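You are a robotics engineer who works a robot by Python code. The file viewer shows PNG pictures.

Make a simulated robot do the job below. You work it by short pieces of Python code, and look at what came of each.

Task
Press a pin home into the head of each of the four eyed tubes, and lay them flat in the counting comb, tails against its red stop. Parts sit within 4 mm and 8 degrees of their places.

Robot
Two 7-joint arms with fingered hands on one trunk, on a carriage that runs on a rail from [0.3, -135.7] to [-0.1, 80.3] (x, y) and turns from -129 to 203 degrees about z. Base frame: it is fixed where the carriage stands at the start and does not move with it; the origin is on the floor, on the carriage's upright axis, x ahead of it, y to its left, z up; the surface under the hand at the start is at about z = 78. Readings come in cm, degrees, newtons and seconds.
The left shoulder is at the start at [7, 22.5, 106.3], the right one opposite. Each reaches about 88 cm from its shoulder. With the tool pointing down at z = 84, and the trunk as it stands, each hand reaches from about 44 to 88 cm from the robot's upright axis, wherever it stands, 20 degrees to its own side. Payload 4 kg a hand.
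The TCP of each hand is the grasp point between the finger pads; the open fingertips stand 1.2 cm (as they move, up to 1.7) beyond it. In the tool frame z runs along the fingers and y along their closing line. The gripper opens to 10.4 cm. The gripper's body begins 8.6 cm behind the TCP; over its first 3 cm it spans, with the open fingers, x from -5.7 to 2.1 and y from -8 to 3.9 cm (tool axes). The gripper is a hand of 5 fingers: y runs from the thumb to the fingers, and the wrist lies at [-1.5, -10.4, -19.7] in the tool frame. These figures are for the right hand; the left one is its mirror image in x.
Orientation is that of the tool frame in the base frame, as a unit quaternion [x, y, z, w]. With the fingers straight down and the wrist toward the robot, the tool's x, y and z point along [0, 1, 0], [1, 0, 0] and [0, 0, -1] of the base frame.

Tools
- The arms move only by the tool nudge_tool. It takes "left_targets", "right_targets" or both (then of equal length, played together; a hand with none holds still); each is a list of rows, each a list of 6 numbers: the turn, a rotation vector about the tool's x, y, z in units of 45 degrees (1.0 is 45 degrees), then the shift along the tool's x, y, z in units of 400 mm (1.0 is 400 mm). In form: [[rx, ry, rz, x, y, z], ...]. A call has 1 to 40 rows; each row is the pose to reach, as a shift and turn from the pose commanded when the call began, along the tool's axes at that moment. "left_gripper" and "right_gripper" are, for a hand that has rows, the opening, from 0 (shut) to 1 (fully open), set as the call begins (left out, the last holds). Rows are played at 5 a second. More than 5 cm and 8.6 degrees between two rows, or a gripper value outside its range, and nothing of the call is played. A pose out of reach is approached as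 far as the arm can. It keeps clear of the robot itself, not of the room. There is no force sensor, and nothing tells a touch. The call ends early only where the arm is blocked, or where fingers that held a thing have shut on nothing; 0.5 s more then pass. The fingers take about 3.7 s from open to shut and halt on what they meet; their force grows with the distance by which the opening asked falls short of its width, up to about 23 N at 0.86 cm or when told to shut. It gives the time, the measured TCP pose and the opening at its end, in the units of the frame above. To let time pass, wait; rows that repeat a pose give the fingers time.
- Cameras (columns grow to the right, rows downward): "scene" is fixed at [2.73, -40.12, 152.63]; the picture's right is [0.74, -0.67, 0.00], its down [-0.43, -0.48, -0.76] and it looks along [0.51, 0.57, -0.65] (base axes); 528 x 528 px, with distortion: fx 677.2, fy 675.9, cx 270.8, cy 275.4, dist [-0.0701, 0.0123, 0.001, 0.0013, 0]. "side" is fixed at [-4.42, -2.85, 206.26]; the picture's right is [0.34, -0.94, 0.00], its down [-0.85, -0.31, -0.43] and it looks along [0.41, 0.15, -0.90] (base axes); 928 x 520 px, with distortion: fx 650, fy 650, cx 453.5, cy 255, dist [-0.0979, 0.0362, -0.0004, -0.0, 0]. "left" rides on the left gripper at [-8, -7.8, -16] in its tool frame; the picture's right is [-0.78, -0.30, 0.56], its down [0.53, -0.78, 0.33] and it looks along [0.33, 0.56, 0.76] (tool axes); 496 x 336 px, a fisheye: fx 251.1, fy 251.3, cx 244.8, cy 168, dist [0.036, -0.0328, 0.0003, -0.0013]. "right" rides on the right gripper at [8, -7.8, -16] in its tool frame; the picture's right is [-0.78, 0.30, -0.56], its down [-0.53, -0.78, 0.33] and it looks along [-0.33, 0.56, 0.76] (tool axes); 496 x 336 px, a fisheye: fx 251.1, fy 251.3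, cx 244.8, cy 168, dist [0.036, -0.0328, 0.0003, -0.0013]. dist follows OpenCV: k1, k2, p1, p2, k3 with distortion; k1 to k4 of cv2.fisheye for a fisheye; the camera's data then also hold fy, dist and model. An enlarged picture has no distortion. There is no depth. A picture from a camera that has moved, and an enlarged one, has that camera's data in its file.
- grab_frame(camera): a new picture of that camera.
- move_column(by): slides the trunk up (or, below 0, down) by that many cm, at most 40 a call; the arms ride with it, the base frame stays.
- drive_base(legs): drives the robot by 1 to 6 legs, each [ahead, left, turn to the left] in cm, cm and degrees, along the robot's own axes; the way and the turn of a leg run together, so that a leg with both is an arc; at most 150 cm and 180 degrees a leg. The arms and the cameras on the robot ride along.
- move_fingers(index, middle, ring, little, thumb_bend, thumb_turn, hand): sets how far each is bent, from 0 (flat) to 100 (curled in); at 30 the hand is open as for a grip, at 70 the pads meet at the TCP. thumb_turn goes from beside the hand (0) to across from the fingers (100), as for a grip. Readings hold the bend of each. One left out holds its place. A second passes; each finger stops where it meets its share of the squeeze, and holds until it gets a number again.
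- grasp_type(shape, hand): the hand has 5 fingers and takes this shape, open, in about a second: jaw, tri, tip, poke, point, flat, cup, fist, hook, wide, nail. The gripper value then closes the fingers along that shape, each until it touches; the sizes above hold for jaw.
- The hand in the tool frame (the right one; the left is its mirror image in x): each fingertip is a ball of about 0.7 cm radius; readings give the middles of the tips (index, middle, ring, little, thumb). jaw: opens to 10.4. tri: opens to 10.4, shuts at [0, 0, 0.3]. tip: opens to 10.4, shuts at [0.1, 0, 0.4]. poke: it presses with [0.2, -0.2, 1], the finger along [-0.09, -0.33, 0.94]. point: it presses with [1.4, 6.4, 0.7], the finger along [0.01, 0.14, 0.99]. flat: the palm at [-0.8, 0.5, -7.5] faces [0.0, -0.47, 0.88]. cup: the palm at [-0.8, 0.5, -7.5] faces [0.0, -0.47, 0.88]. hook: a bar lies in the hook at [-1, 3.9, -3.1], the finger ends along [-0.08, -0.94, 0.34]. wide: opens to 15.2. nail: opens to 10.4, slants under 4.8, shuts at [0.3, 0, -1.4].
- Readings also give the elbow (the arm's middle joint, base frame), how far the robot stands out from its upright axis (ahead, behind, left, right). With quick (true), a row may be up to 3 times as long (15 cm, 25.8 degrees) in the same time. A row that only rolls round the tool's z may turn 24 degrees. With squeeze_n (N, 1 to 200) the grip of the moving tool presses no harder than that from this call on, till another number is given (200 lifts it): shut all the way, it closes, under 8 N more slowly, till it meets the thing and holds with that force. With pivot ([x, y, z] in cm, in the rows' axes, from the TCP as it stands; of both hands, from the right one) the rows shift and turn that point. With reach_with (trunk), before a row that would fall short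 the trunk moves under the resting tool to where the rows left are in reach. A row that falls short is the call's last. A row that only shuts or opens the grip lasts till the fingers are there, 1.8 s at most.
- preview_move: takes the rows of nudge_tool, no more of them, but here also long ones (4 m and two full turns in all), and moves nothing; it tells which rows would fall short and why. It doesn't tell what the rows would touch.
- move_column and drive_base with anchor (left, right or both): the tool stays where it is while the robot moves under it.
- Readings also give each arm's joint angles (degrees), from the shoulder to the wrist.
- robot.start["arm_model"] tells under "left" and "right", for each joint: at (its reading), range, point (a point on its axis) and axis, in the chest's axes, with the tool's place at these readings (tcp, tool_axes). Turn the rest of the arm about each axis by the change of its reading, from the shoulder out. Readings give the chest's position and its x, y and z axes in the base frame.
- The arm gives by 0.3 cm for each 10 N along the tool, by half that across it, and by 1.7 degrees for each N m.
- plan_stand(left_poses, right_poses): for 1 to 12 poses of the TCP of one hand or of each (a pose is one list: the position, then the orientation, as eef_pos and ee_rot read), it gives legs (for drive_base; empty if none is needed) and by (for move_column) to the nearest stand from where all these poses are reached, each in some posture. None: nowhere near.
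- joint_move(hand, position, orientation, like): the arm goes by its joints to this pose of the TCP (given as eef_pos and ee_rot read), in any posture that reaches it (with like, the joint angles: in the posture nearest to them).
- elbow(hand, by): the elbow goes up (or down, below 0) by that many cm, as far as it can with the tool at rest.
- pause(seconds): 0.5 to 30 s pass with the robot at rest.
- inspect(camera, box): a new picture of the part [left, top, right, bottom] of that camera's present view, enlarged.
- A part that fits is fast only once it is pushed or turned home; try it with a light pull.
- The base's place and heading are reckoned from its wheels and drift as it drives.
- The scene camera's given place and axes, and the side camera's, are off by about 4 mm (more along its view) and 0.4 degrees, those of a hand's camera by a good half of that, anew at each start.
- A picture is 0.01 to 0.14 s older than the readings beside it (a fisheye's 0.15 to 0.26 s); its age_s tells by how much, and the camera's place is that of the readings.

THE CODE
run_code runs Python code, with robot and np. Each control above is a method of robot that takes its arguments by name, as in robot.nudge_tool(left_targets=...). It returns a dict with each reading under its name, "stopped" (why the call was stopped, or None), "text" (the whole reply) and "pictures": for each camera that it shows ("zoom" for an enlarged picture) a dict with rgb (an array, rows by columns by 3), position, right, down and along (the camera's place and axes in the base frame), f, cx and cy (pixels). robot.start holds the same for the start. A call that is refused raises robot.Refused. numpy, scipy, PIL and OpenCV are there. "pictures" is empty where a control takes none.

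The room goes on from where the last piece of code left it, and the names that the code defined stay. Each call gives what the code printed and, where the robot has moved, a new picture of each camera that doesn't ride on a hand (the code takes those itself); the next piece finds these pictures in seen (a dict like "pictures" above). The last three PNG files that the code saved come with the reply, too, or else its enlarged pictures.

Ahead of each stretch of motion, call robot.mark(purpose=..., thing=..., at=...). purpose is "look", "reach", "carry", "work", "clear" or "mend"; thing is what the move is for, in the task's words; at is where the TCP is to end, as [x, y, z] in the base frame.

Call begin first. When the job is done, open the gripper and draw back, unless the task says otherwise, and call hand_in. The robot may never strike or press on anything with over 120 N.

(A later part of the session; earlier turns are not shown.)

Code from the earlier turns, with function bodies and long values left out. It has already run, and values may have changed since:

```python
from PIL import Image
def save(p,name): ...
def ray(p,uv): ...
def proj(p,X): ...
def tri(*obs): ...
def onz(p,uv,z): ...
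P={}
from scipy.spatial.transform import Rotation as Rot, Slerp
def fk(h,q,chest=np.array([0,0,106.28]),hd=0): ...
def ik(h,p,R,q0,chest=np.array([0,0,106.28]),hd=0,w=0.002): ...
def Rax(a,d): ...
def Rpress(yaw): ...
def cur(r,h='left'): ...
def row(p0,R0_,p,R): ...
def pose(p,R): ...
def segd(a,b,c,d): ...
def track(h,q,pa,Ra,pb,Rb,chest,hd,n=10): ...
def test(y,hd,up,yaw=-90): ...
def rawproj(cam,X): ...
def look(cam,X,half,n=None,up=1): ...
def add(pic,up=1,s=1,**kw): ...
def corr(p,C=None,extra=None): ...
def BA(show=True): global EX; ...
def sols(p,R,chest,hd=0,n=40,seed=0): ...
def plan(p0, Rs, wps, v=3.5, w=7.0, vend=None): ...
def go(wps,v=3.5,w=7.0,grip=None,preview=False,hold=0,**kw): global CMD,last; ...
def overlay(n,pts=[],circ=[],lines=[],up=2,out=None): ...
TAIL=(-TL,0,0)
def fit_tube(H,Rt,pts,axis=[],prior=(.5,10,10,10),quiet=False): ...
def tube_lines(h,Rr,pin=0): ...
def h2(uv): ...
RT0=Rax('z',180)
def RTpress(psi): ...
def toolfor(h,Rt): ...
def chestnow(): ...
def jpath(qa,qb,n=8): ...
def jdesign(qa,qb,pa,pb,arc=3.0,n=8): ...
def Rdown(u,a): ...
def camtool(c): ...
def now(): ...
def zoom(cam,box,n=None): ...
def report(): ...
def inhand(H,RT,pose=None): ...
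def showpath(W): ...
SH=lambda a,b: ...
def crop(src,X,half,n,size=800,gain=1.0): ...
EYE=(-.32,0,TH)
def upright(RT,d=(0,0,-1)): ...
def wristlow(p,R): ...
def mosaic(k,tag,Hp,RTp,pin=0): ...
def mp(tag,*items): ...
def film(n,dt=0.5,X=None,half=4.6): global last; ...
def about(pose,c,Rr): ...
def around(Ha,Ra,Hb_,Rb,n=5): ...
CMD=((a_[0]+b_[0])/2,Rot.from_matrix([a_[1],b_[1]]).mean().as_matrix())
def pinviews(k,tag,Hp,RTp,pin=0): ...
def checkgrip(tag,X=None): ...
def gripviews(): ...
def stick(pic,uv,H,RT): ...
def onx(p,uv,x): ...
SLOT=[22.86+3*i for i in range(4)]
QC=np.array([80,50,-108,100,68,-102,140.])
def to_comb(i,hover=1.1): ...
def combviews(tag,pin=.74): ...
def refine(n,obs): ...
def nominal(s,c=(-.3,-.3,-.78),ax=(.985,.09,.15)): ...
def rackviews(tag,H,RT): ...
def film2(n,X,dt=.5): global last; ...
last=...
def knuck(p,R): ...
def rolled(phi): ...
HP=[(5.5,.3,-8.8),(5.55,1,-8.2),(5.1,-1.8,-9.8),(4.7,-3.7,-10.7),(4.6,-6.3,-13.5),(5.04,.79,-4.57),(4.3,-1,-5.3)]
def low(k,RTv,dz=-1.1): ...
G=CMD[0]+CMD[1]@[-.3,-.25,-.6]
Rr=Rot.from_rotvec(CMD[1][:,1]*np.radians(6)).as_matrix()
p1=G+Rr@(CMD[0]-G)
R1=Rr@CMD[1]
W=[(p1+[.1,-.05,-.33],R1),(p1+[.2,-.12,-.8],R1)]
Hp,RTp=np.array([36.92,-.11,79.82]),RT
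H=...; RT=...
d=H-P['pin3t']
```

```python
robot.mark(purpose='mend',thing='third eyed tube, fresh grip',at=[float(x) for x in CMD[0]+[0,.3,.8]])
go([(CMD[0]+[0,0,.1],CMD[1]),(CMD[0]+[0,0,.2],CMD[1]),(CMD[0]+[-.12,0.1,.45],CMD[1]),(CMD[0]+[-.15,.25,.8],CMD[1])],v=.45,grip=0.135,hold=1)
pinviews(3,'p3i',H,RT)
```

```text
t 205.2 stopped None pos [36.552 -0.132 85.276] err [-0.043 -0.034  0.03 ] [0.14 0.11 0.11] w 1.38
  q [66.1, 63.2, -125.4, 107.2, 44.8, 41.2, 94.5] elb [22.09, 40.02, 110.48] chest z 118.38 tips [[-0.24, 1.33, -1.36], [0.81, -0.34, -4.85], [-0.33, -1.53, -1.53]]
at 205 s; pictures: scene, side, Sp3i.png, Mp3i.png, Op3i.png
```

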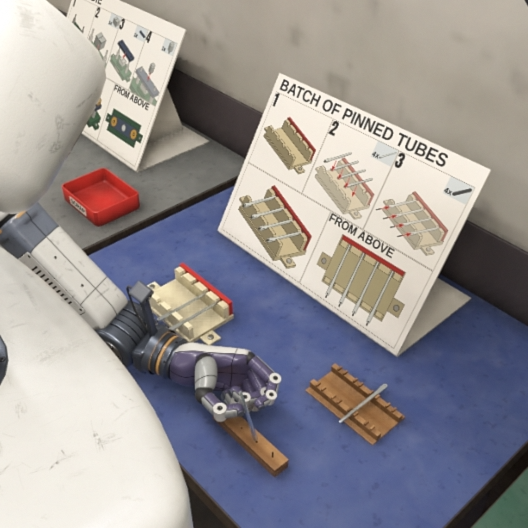

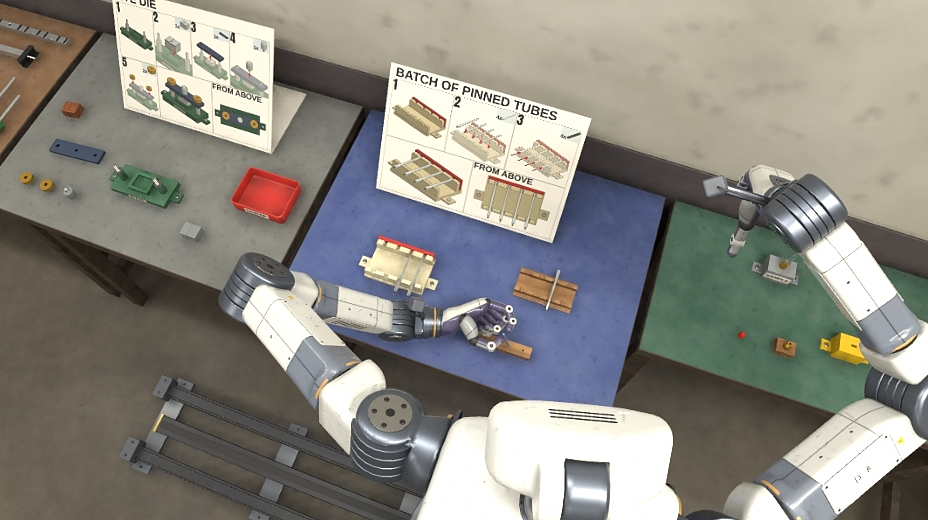

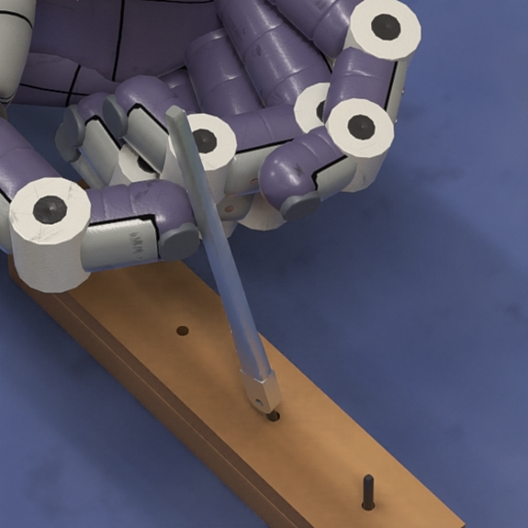

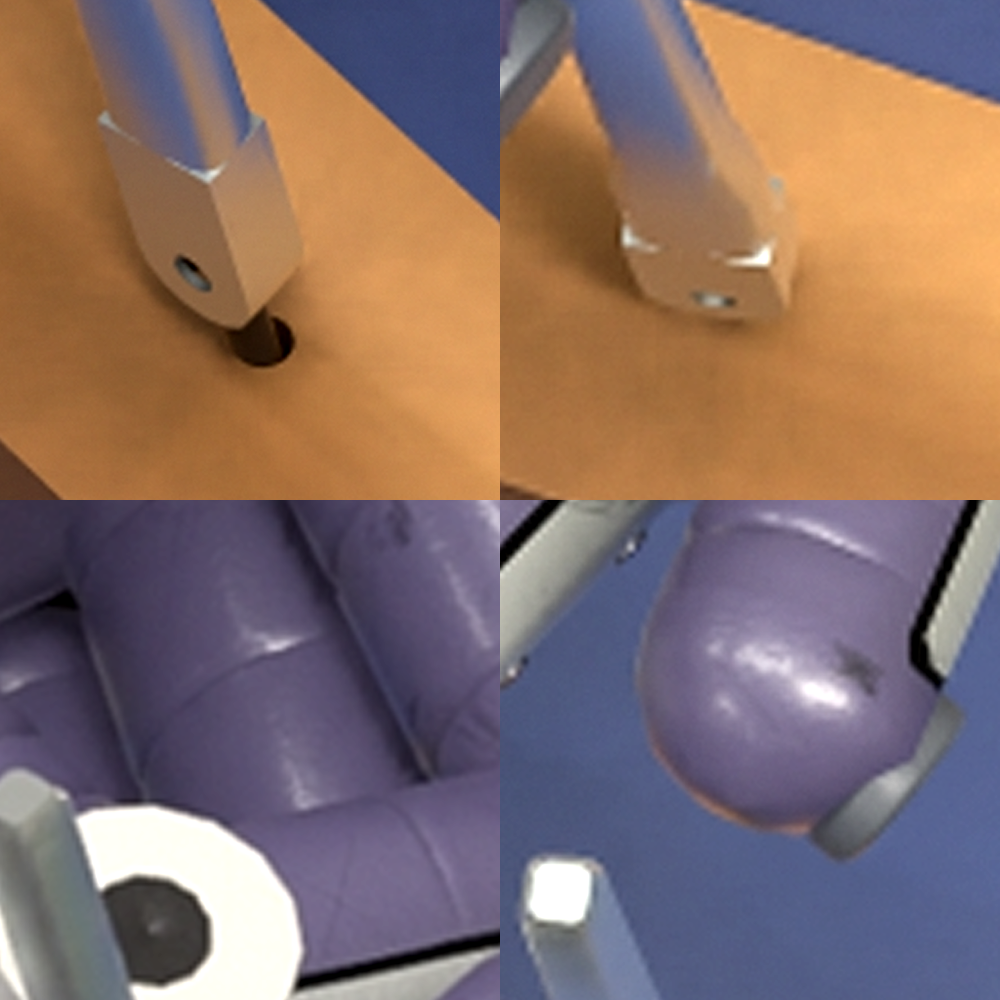

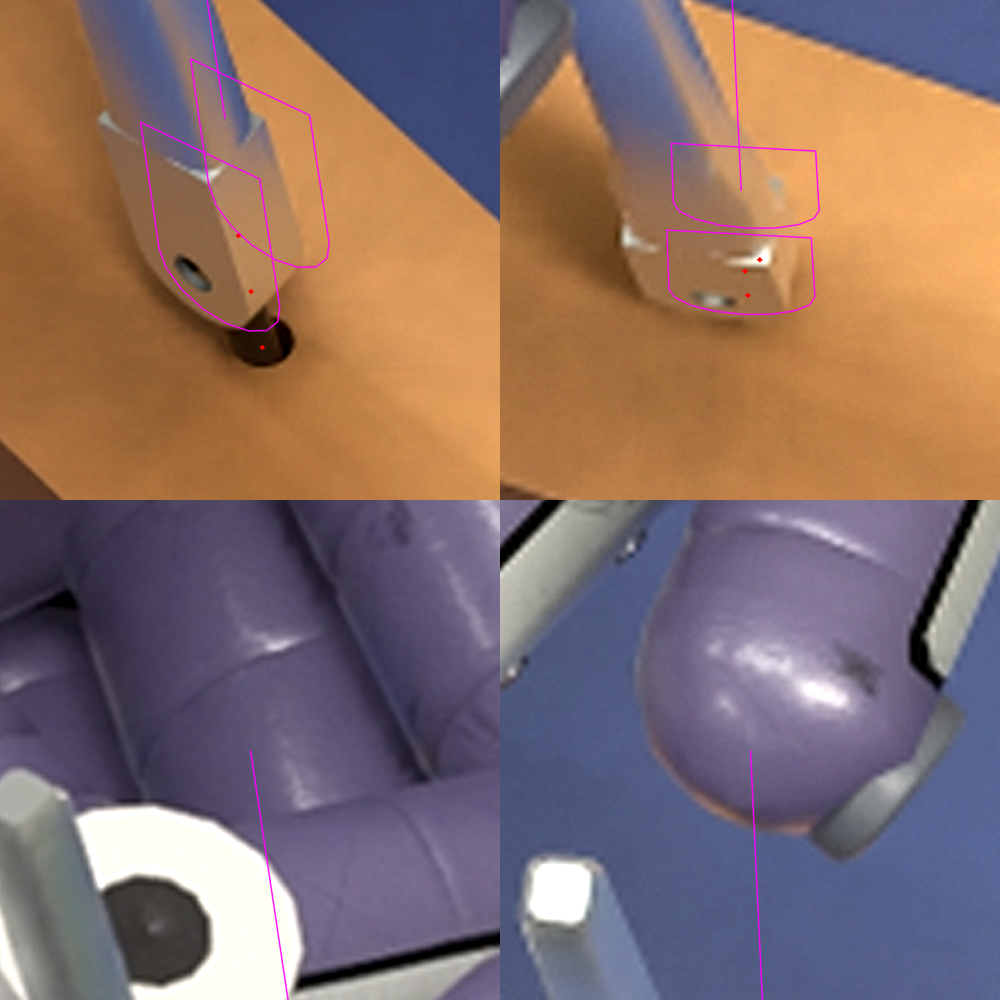

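```python
H,RT=fit_tube(H,RT,mp('p3i',(SH(1,1),(209,185)),(SH(1,-1),(263,118)),(SH(-1,1),(98,120)),(EYE,(192,273)),(SH(1,1),(771,267)),(SH(-1,1),(622,246)),(SH(1,-1),(783,177)),(EYE,(713,299)),(TAIL,(21,797)),(TAIL,(561,892))),prior=(2,30,20,20))
print(H-P['pin3b']);_=inhand(H,RT)
Image.fromarray(gripviews()).save('grip.png')
```

```text
res [-0.5 -0.4  0.3  0.4  0.2  0.4  0.1  0.5 -1.  -0.6  0.7 -0.5 -0.5 -0.   0.4  0.4 -0.7 -0.4  0.8 -0. ] sd [0.01 0.01 0.02 1.22 0.11 0.1 ]
mouth [36.851 -0.063 80.005] axis [ 0.126 -0.137 -0.982] top [-0.981 -0.162 -0.103] tail [35.638  1.259 89.456]
[-0.067  0.101  0.398]
in hand: mouth [5.208 0.523 0.364] axis [0.96  0.214 0.183] top [ 0.112 -0.887  0.448] at x=0 [ 0.    -0.637 -0.628]
at 205 s; pictures: grip.png
```

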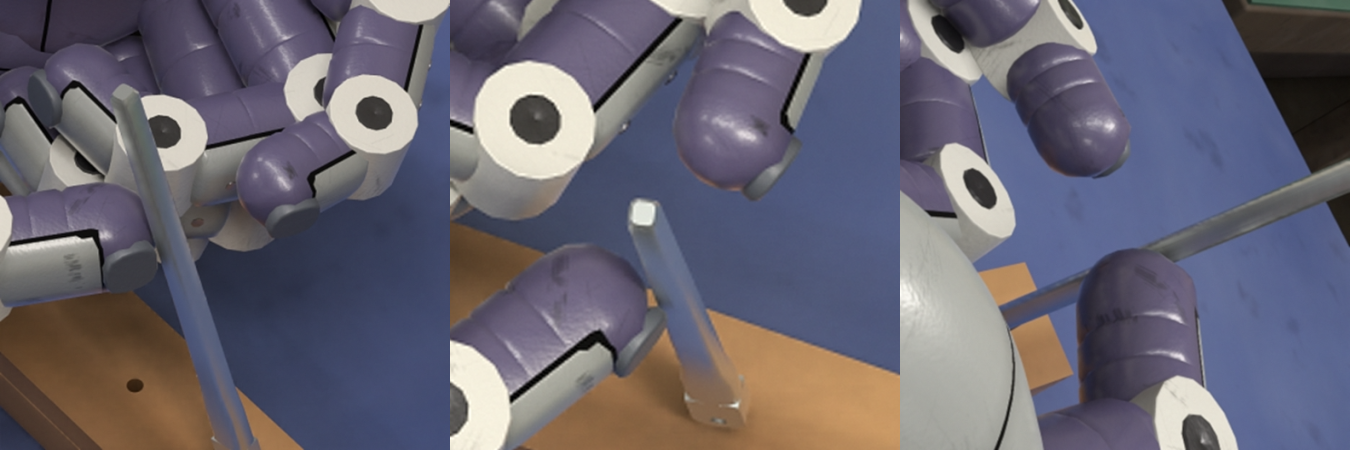

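```python
go([(CMD[0]+CMD[1]@[0.03,-.38,.28],CMD[1])],v=.25)
Image.fromarray(gripviews()).save('grip0.png')
go([CMD],grip=0.0,squeeze_n=5)
g=gripviews()
pinviews(3,'p3j',H,RT)
Image.fromarray(np.vstack([np.array(Image.open('grip0.png')),g])).save('grip.png')
```

```text
t 206.0 stopped None pos [36.215 -0.389 85.355] err [ 0.065 -0.136  0.144] [-0.02  0.    0.09] w 1.38
  q [65.5, 63.2, -125.1, 107.7, 45.1, 41.0, 93.5] elb [21.96, 39.88, 110.31] chest z 118.38 tips [[-0.24, 1.33, -1.36], [0.85, -0.42, -4.84], [-0.33, -1.53, -1.53]]
t 207.6 stopped None pos [36.087 -0.331 85.253] err [-0.062 -0.079  0.042] [0.08 0.08 0.11] w 0.03
  q [65.5, 63.3, -125.2, 107.6, 45.0, 41.1, 93.6] elb [21.68, 40.18, 110.13] chest z 118.38 tips [[-0.48, 0.54, -1.39], [0.94, -0.41, -5.3], [-0.27, -0.98, -1.49]]
at 208 s; pictures: scene, side, Mp3j.png, Op3j.png, grip.png
```

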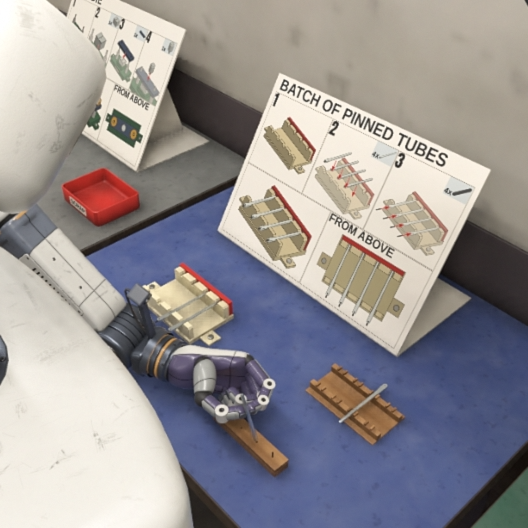

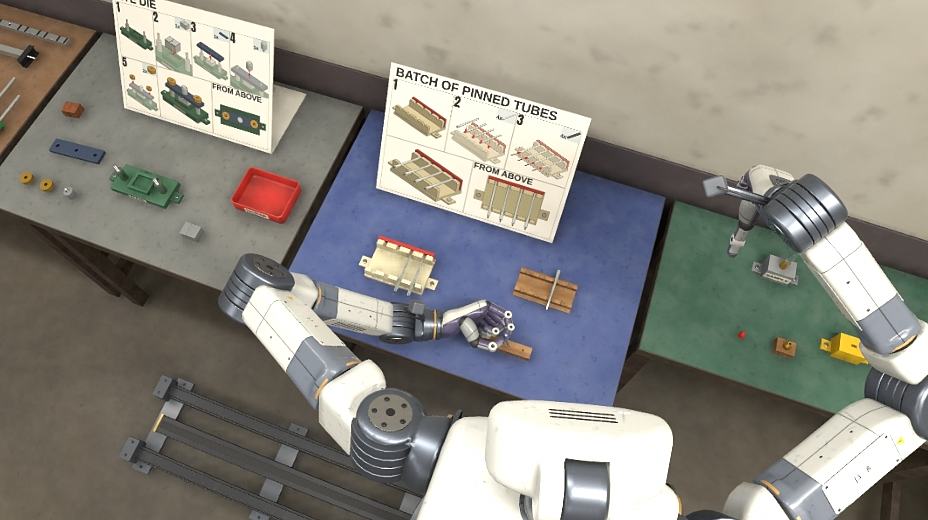

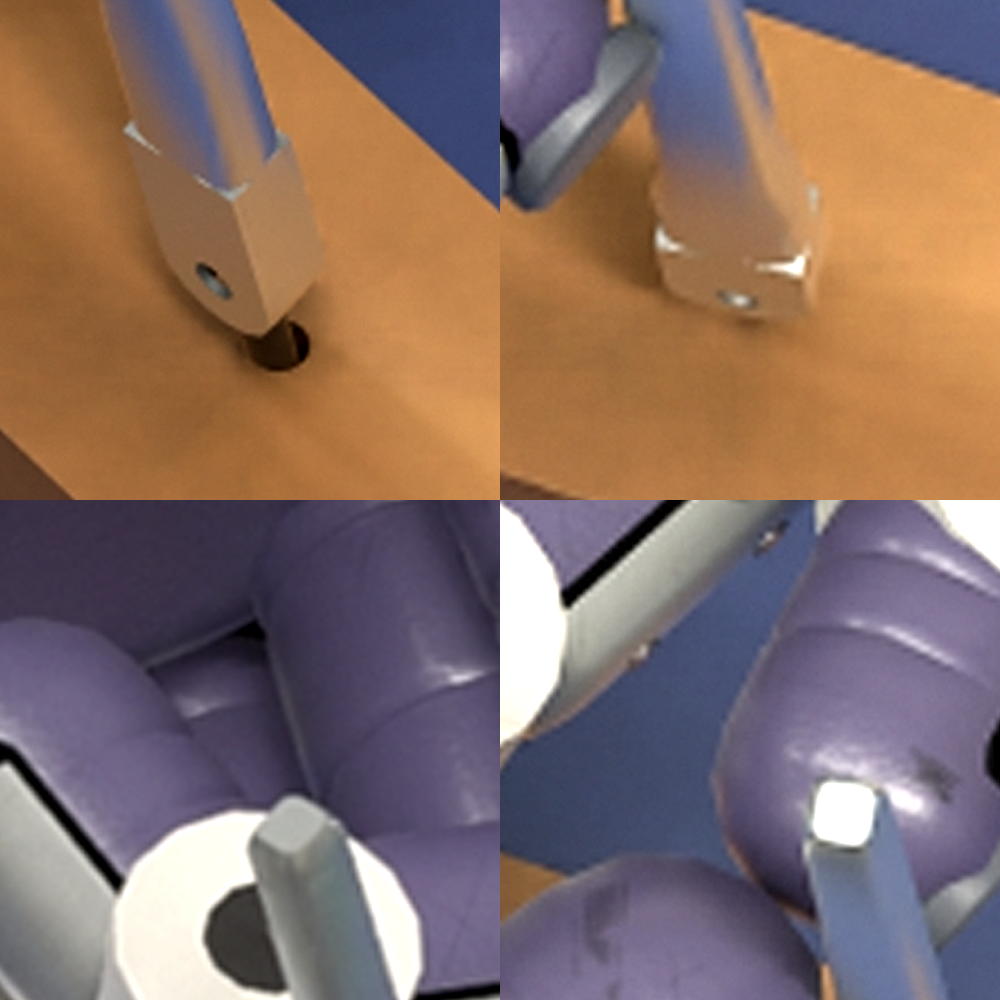

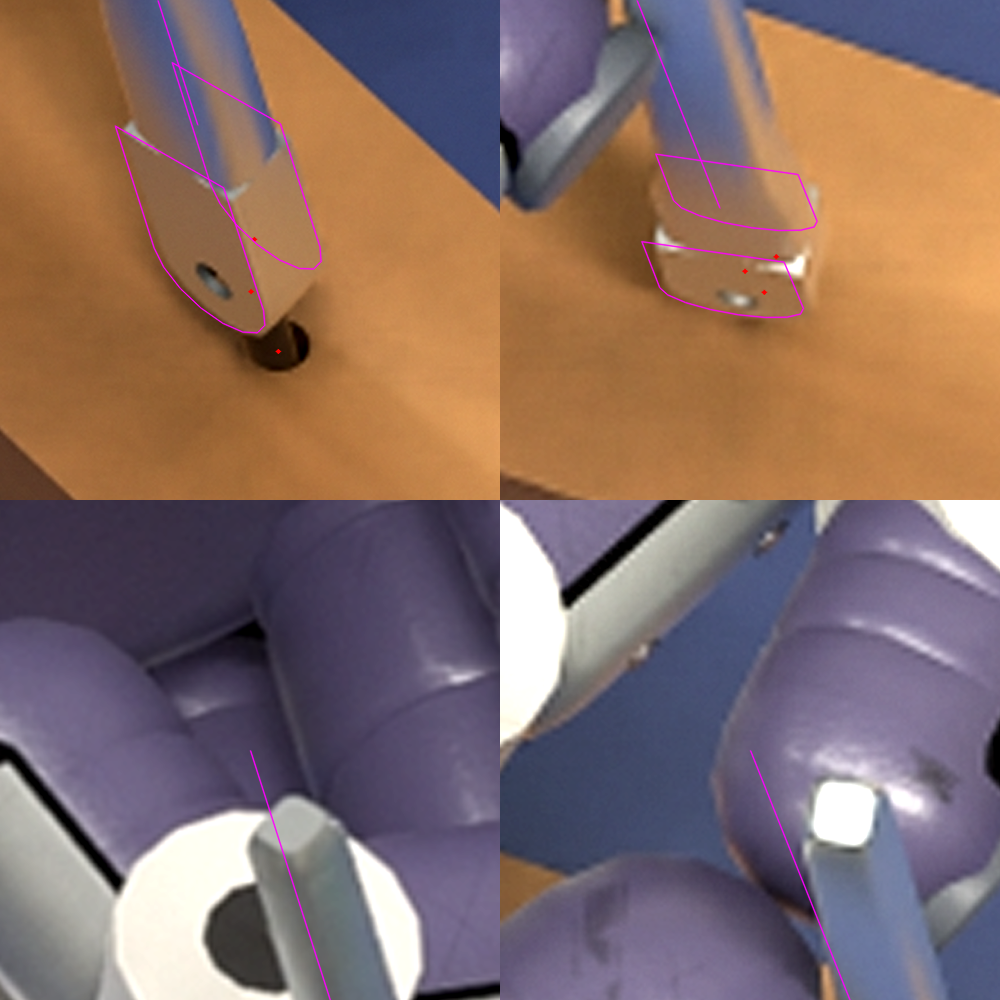

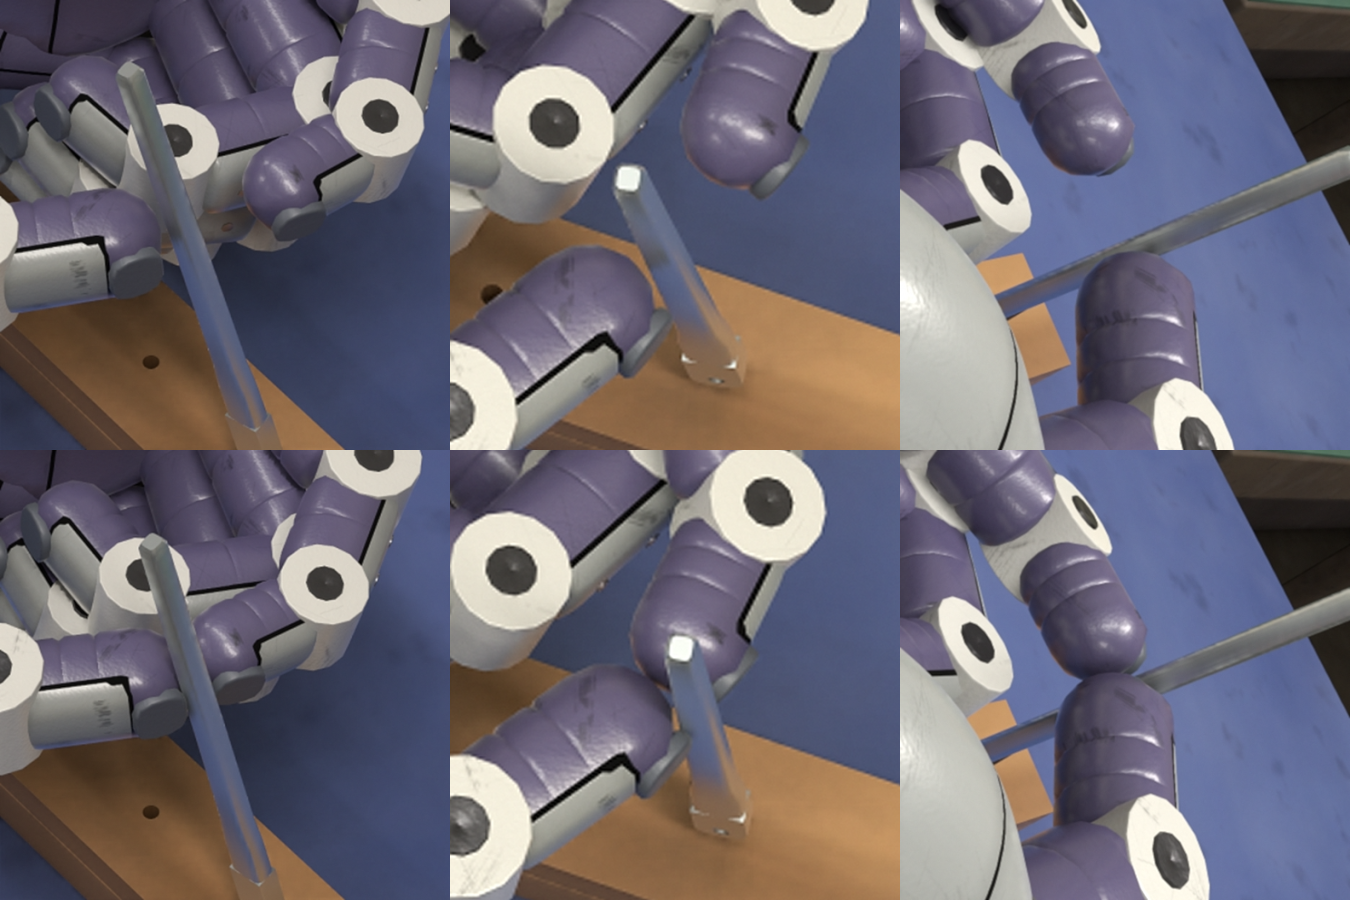

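```python
H,RT=fit_tube(H,RT,mp('p3j',(SH(1,1),(231,202)),(SH(1,-1),(287,137)),(SH(-1,1),(123,128)),(EYE,(213,282)),(SH(1,1),(804,277)),(SH(-1,1),(655,251)),(SH(1,-1),(818,187)),(EYE,(736,299)),(TAIL,(294,826)),(TAIL,(844,814))),prior=(2,30,20,20))
print(H-P['pin3b']);HT,RTT=inhand(H,RT);print(P['pin3b'],P['pin2b'],P['pin4b'])
```

```text
res [-0.4 -0.2  0.3  0.1  0.   1.  -0.4 -0.1 -1.1 -0.6  0.7 -0.9 -0.3 -0.   0.8  0.6 -0.2 -0.4  0.4  0.3] sd [0.01 0.01 0.02 1.2  0.1  0.1 ]
mouth [36.842 -0.093 80.042] axis [ 0.142 -0.09  -0.986] top [-0.983 -0.128 -0.13 ] tail [35.473  0.77  89.525]
[-0.076  0.071  0.435]
in hand: mouth [5.139 0.901 0.112] axis [0.967 0.216 0.133] top [ 0.143 -0.897  0.419] at x=0 [ 0.    -0.246 -0.594]
[36.918 -0.164 79.607] [36.921  2.837 79.607] [36.922 -3.162 79.607]
at 208 s; pictures: none, as the robot has not moved
```

```python
robot.mark(purpose='carry',thing='third eyed tube with its pin',at=[45.0,SLOT[2],81.0])
go([(CMD[0]+[-.02,.01,.45],CMD[1]),(CMD[0]+[-.03,.03,1.4],CMD[1])],v=.48)
Hp,RTp=CMD[0]+CMD[1]@HT,CMD[1]@RTT
pinviews(3,'p3k',Hp,RTp,1.0)
```

```text
t 208.9 stopped None pos [36.13  -0.316 86.594] err [ 0.011 -0.094 -0.018] [0.11 0.09 0.09] w 0.03
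  q [67.2, 65.0, -125.2, 110.1, 44.3, 39.5, 94.7] elb [20.86, 40.53, 111.1] chest z 118.38 tips [[-0.38, 0.42, -1.29], [0.89, -0.29, -5.71], [-0.27, -0.98, -1.49]]
at 209 s; pictures: scene, side, Sp3k.png, Mp3k.png, Op3k.png
```

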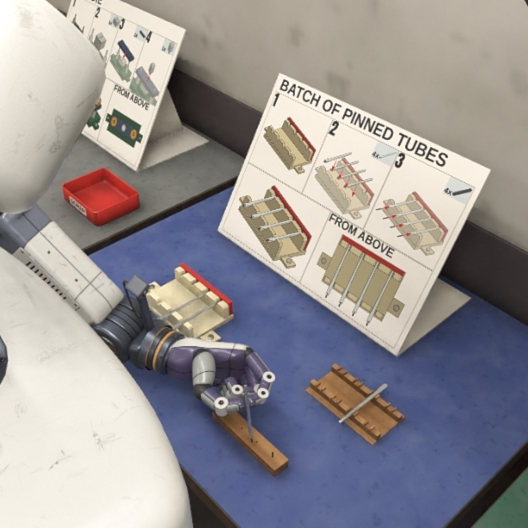

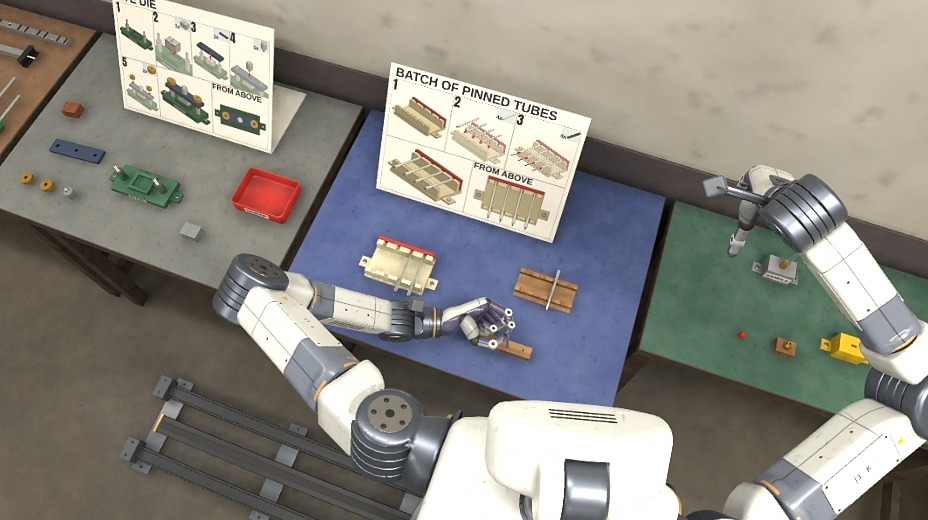

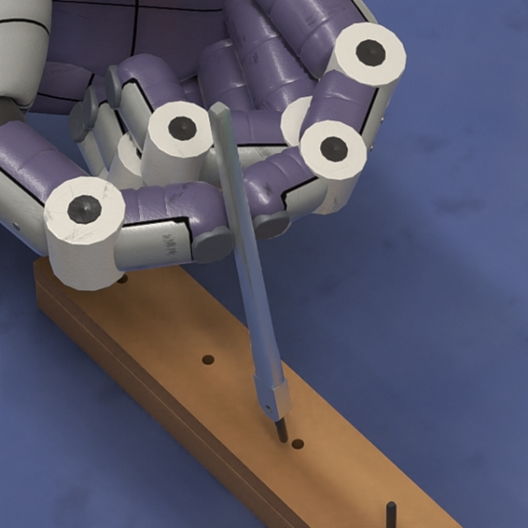

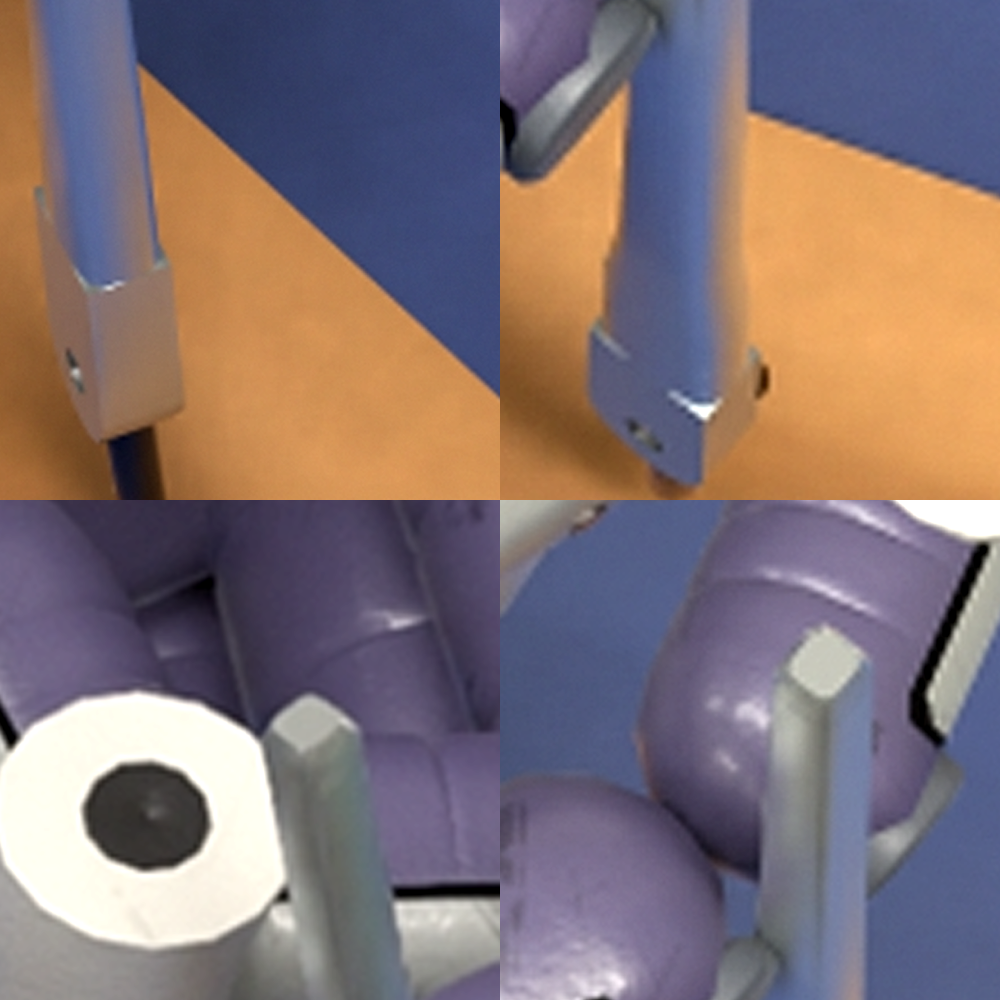

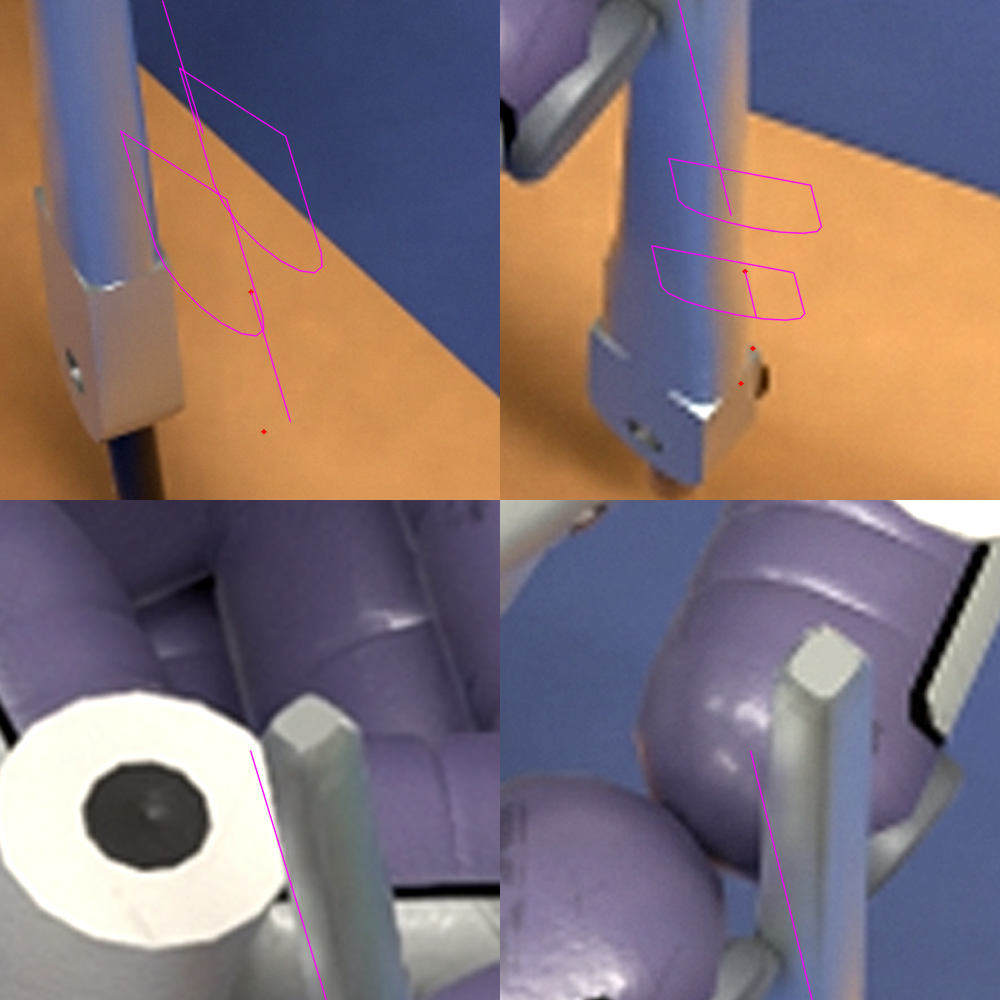

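```python
H,RT=fit_tube(Hp,RTp@Rax('x',28),mp('p3k',(SH(1,1),(89,295)),(SH(1,-1),(169,263)),(SH(-1,1),(34,190)),(EYE,(74,370)),(SH(1,1),(706,421)),(SH(-1,1),(591,330)),(EYE,(645,436)),(TAIL,(306,723)),(TAIL,(824,662))),prior=(2,30,20,20))
HT,RTT=inhand(H,RT)
def to_pose(pc,Rc,upz=1.2,arc=2.0):
    up=(CMD[0]+[0,0,upz],CMD[1])
    qn=ik('left',*up,np.array(last['left_joint angles']),chestnow())[0]
    qb,e=ik('left',pc+[0,0,1.5],Rc,QC,chestnow());print(qb,e)
    return [up]+jdesign(qn,qb,up[0],pc+[0,0,1.5],arc=arc)+[(pc+[0,0,1.5],Rc),(pc,Rc)]
RTe=upright(Rax('x',90)@RT0,(-1,0,-.025))
Hb=np.array([41.7,SLOT[2]+.55,81.555])
W=to_pose(*toolfor(Hb+[0,0,1.3],RTe));showpath(W)
go(W,v=1.9,w=7.5,hold=1,preview=True)
```

```text
res [-1.7 -0.9 -0.6 -0.6 -0.7 -1.  -0.2 -0.7  0.8 -0.4  1.1  0.7  1.9  0.3  7.5  0.3 -6.4  4. ] sd [0.01 0.01 0.02 1.37 0.1  0.15]
mouth [36.099 -0.009 81.266] axis [ 0.025 -0.074 -0.997] top [-0.938  0.343 -0.049] tail [35.857  0.703 90.856]
in hand: mouth [5.339 0.213 0.282] axis [0.983 0.1   0.153] top [ 0.109 -0.993 -0.051] at x=0 [ 0.    -0.329 -0.547]
[  84.022   56.458 -108.715   99.839   62.298 -103.605  140.862] 8.083523964536782e-05
[36.1 -0.2 87.8] mouth [36.1 -0.  82.5] palm [38.3  8.  82.8] cam [33.5 16.4 97.6] wr [31.8 21.7 88.7]
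[37.5  3.5 88.2] mouth [36.5  4.4 83. ] palm [37.4 12.6 84.2] cam [ 34.   18.  100.8] wr [30.  24.  93.1]
[38.8  7.3 88.4] mouth [36.9  8.6 83.6] palm [36.7 16.6 85.9] cam [ 35.1  19.1 103.4] wr [29.  25.2 97.3]
[40.2 11.  88.2] mouth [37.4 12.7 84. ] palm [36.3 20.1 87.7] cam [ 37.1  19.8 105.4] wr [ 29.3  25.6 101.2]
[41.6 14.8 87.9] mouth [38.  16.6 84.4] palm [36.5 23.1 89.4] cam [ 39.9  20.1 106.6] wr [ 30.9  25.2 104.5]
[42.9 18.5 87.3] mouth [38.6 20.4 84.8] palm [37.1 25.6 91.1] cam [ 43.6  20.3 106.7] wr [ 33.9  24.2 106.9]
[44.3 22.3 86.4] mouth [39.4 23.9 85. ] palm [38.4 27.4 92.4] cam [ 48.1  20.3 105.5] wr [ 38.1  22.4 107.9]
[45.7 26.  85.3] mouth [40.4 26.9 85. ] palm [40.2 28.4 93.2] cam [ 53.   20.6 102.6] wr [ 43.4  20.1 106.7]
[47.  29.8 84. ] mouth [41.7 29.4 84.4] palm [42.3 28.7 92.6] cam [57.8 22.1 98.3] wr [ 49.1  18.3 103. ]
[47.  29.8 82.5] mouth [41.7 29.4 82.9] palm [42.3 28.7 91.1] cam [57.8 22.1 96.8] wr [ 49.1  18.3 101.5]
23 every row is in reach
left fingertips at the last pose, as now bent (base frame): [[47.5, 30.2, 83.7], [46.9, 29.1, 88.2], [45.4, 28.7, 89.1], [44.3, 28.4, 89.7], [47.6, 28.7, 83.8]]
at 209 s; pictures: scene, side
```

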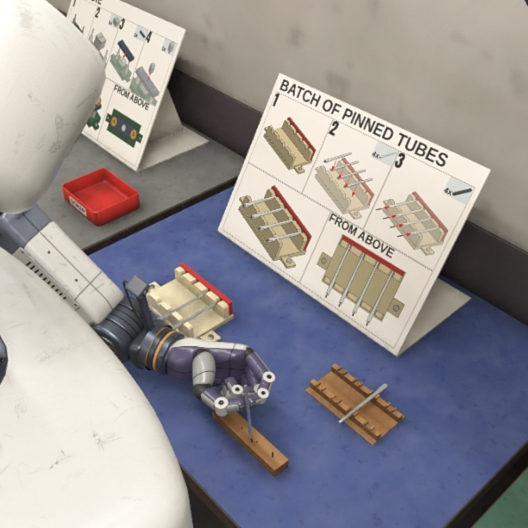

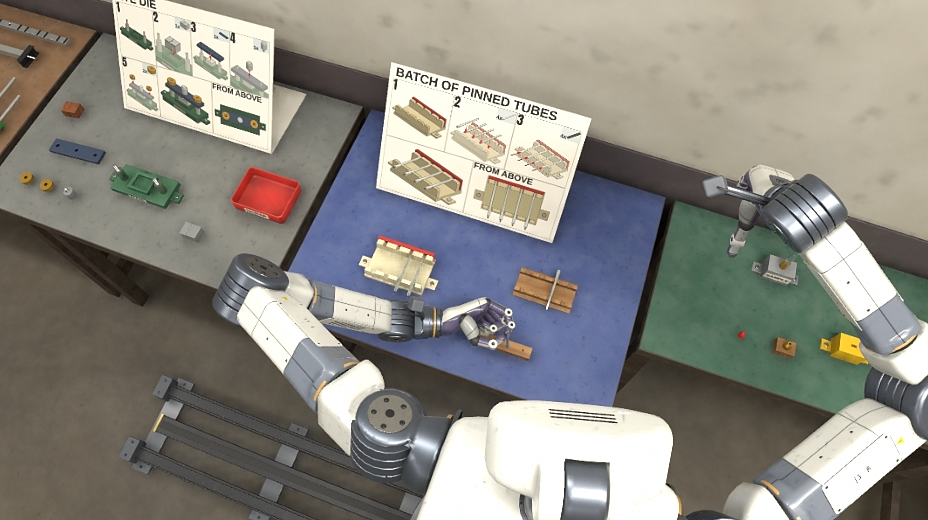

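```python
robot.mark(purpose='carry',thing='third eyed tube with its pin',at=[float(x) for x in W[-1][0]-[0,0,1.3]])
go(W,v=1.9,w=7.5,hold=2)
Hp,RTp=combviews('c3')
```

```text
t 214.1 stopped None pos [47.073 29.779 82.55 ] err [0.048 0.014 0.08 ] [ 0.12 -0.06  0.09] w 0.03
  q [82.3, 56.1, -108.8, 99.0, 61.3, -102.3, 141.4] elb [27.27, 37.59, 114.91] chest z 118.14 tips [[-0.51, 0.4, -1.29], [0.89, -0.29, -5.71], [-0.27, -0.98, -1.49]]
at 214 s; pictures: scene, side, Sc3.png, Dc3.png, Lc3.png
```

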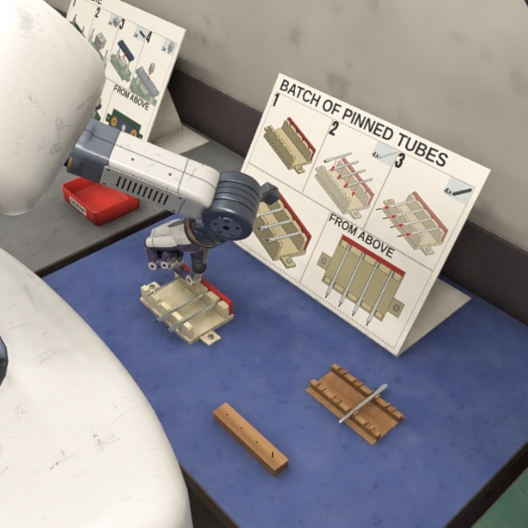

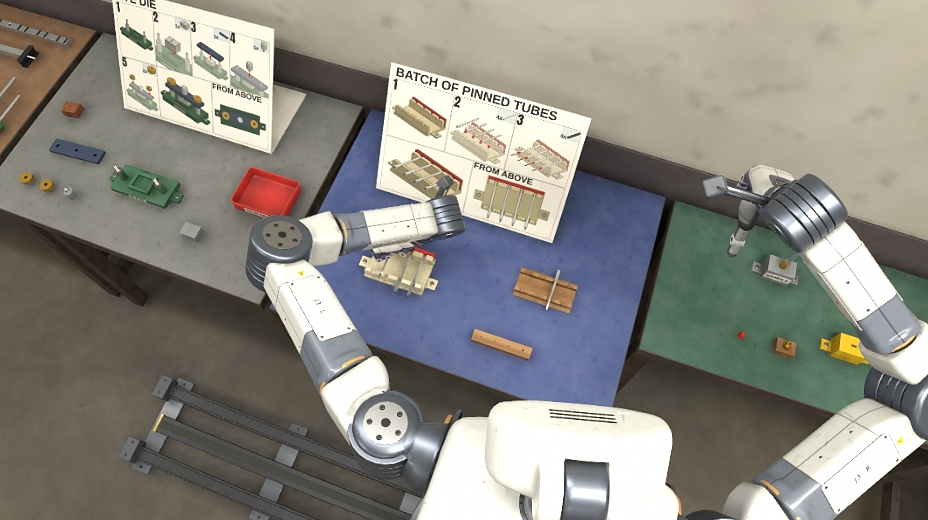

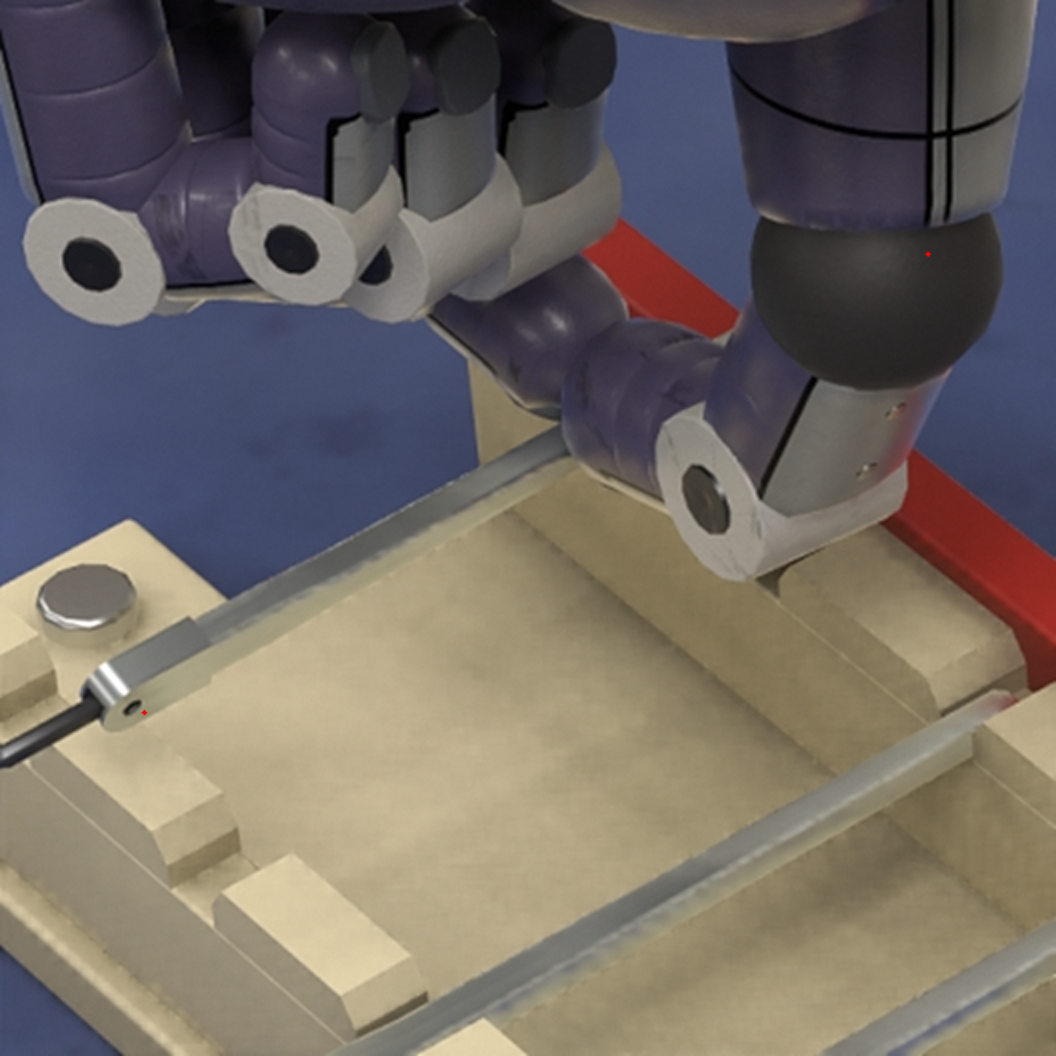

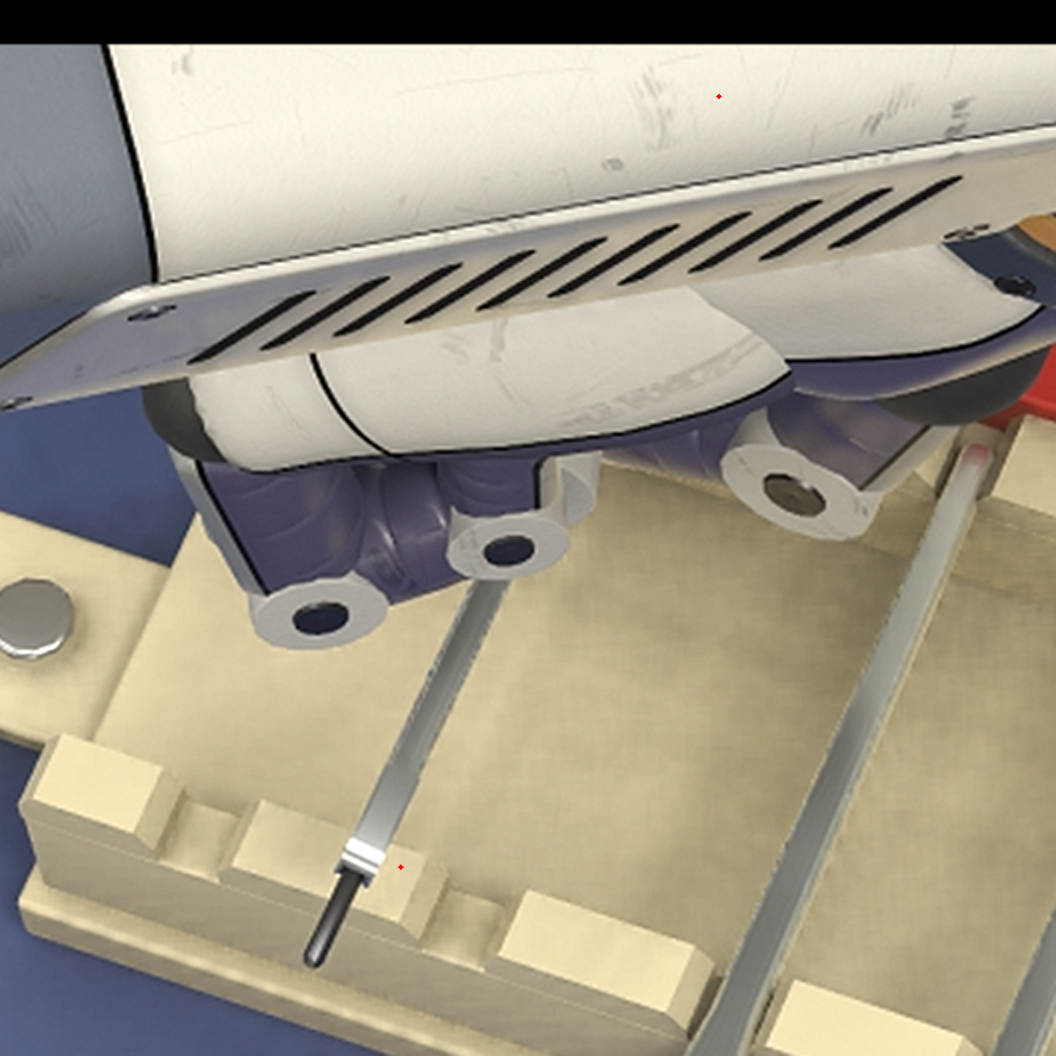

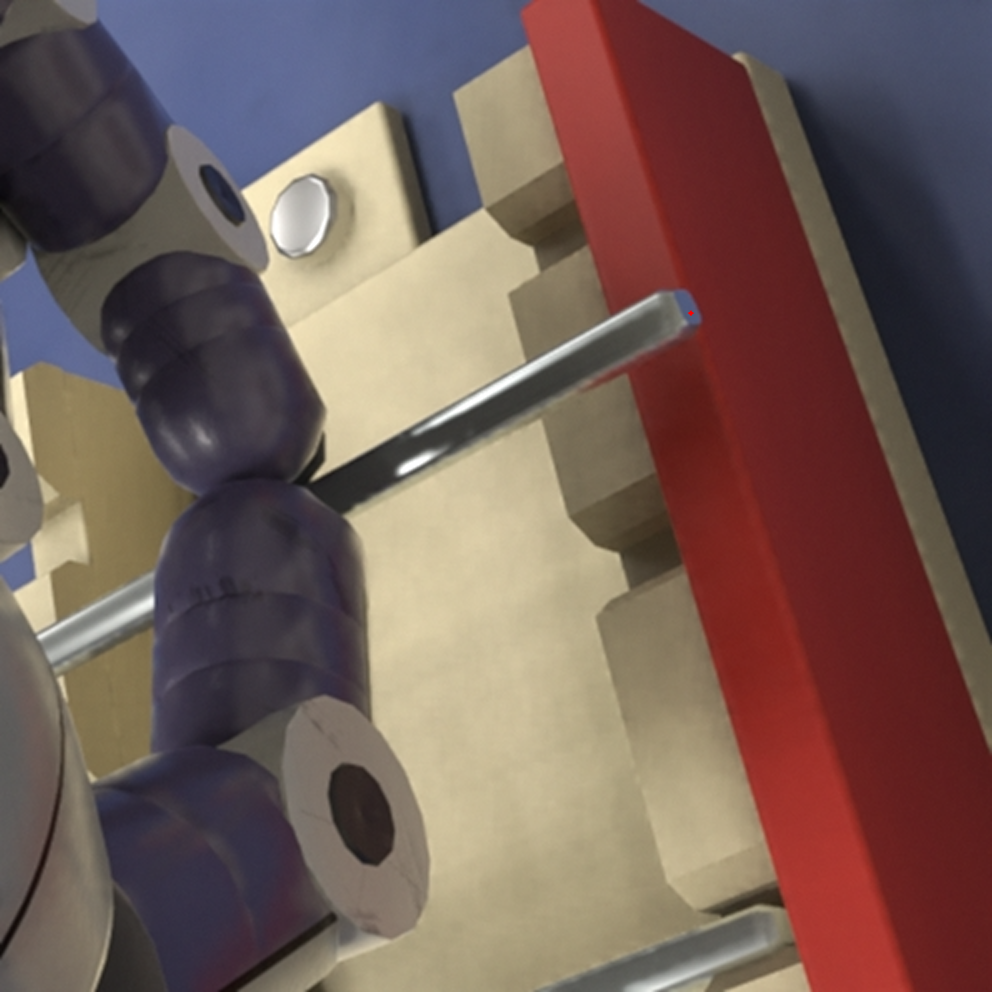

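```python
refine('Lc3',[((48.72,SLOT[2]+.43,81.24),(571,518)),((48.72,SLOT[2]-.43,81.24),(597,617)),((48.72,SLOT[3]+.43,81.24),(487,209)),((48.72,SLOT[3]-.43,81.24),(509,294))])
H,RT=fit_tube(Hp,RTp@Rax('x',-10),[(EYE,'Sc3',h2((133,708)),.7),((1.02,0,0),'Dc3',h2((314,961)),1),(TAIL,'Lc3',h2((689,307)),1.5),(SH(-1,-1),'Sc3',h2((188,617)),1),(SH(-1,1),'Sc3',h2((209,645)),1),(SH(1,1),'Sc3',h2((213,681)),1.5),((0,0,0),'Dc3',h2((354,874)),1.5)],axis=[('Dc3',h2((484,595)),1)],prior=(.3,10,3,3))
HT,RTT=inhand(H,RT)
tilt=np.degrees(np.arcsin(-RT[2,2]));print('tilt',tilt)
RTe=upright(RT,(-1,.013,-.028))
Hb=np.array([41.7,SLOT[2]+.55-.05-.315*np.sin(np.radians(tilt))+.01,81.53])
wb=toolfor(Hb+[0,0,.3],RTe);knuck(*toolfor(Hb,RTe))
go([wb],v=.4,w=2,hold=1)
Hp,RTp=combviews('c3b');look('scene',Hp+[.4,0,0],1.5,'Tc3b');overlay('Tc3b',lines=tube_lines(Hp,RTp),out='Tc3b')
```

```text
cam refine [-0.087 -0.005 -0.008 -0.006  0.004  0.018] [-0.2  0.   0.1 -0.3 -0.1  0.5  0.1 -0.1]
res [ 0.4 -0.5 -1.7  2.8  0.3 -0.4  0.4 -1.1  2.1 -0.8  0.1  0.4 -1.   2.1 -0.5] sd [0.02 0.02 0.03 2.8  0.2  0.43]
mouth [41.739 29.653 82.775] axis [-0.998  0.032 -0.053] top [-0.017 -0.968 -0.252] tail [51.341 29.348 83.285]
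in hand: mouth [5.264 0.445 0.368] axis [0.975 0.129 0.182] top [ 0.092 -0.975  0.203] at x=0 [ 0.    -0.253 -0.613]
tilt 14.587365340121867
iDIP [47.96 31.74 81.84] [46.61 31.51 82.09]
iPIP [48.16 33.32 83.75] [46.65 33.05 83.99]
mPIP [46.96 31.78 83.46] [45.44 31.51 83.74]
rPIP [45.39 31.08 84.11] [43.96 30.68 84.41]
lPIP [43.97 29.81 85.44] [42.64 29.42 85.69]
tIP [48.44 26.62 82.13] [46.72 26.58 82.41]
t 215.8 stopped None pos [46.99  29.511 81.551] err [0.017 0.009 0.158] [-0.03 -0.02  0.05] w 0.03
  q [83.3, 54.3, -111.5, 96.9, 63.9, -101.3, 142.0] elb [28.17, 36.87, 115.03] chest z 118.02 tips [[-0.51, 0.4, -1.29], [0.89, -0.29, -5.71], [-0.27, -0.98, -1.49]]
at 216 s; pictures: scene, side, Dc3b.png, Lc3b.png, Tc3b.png
```

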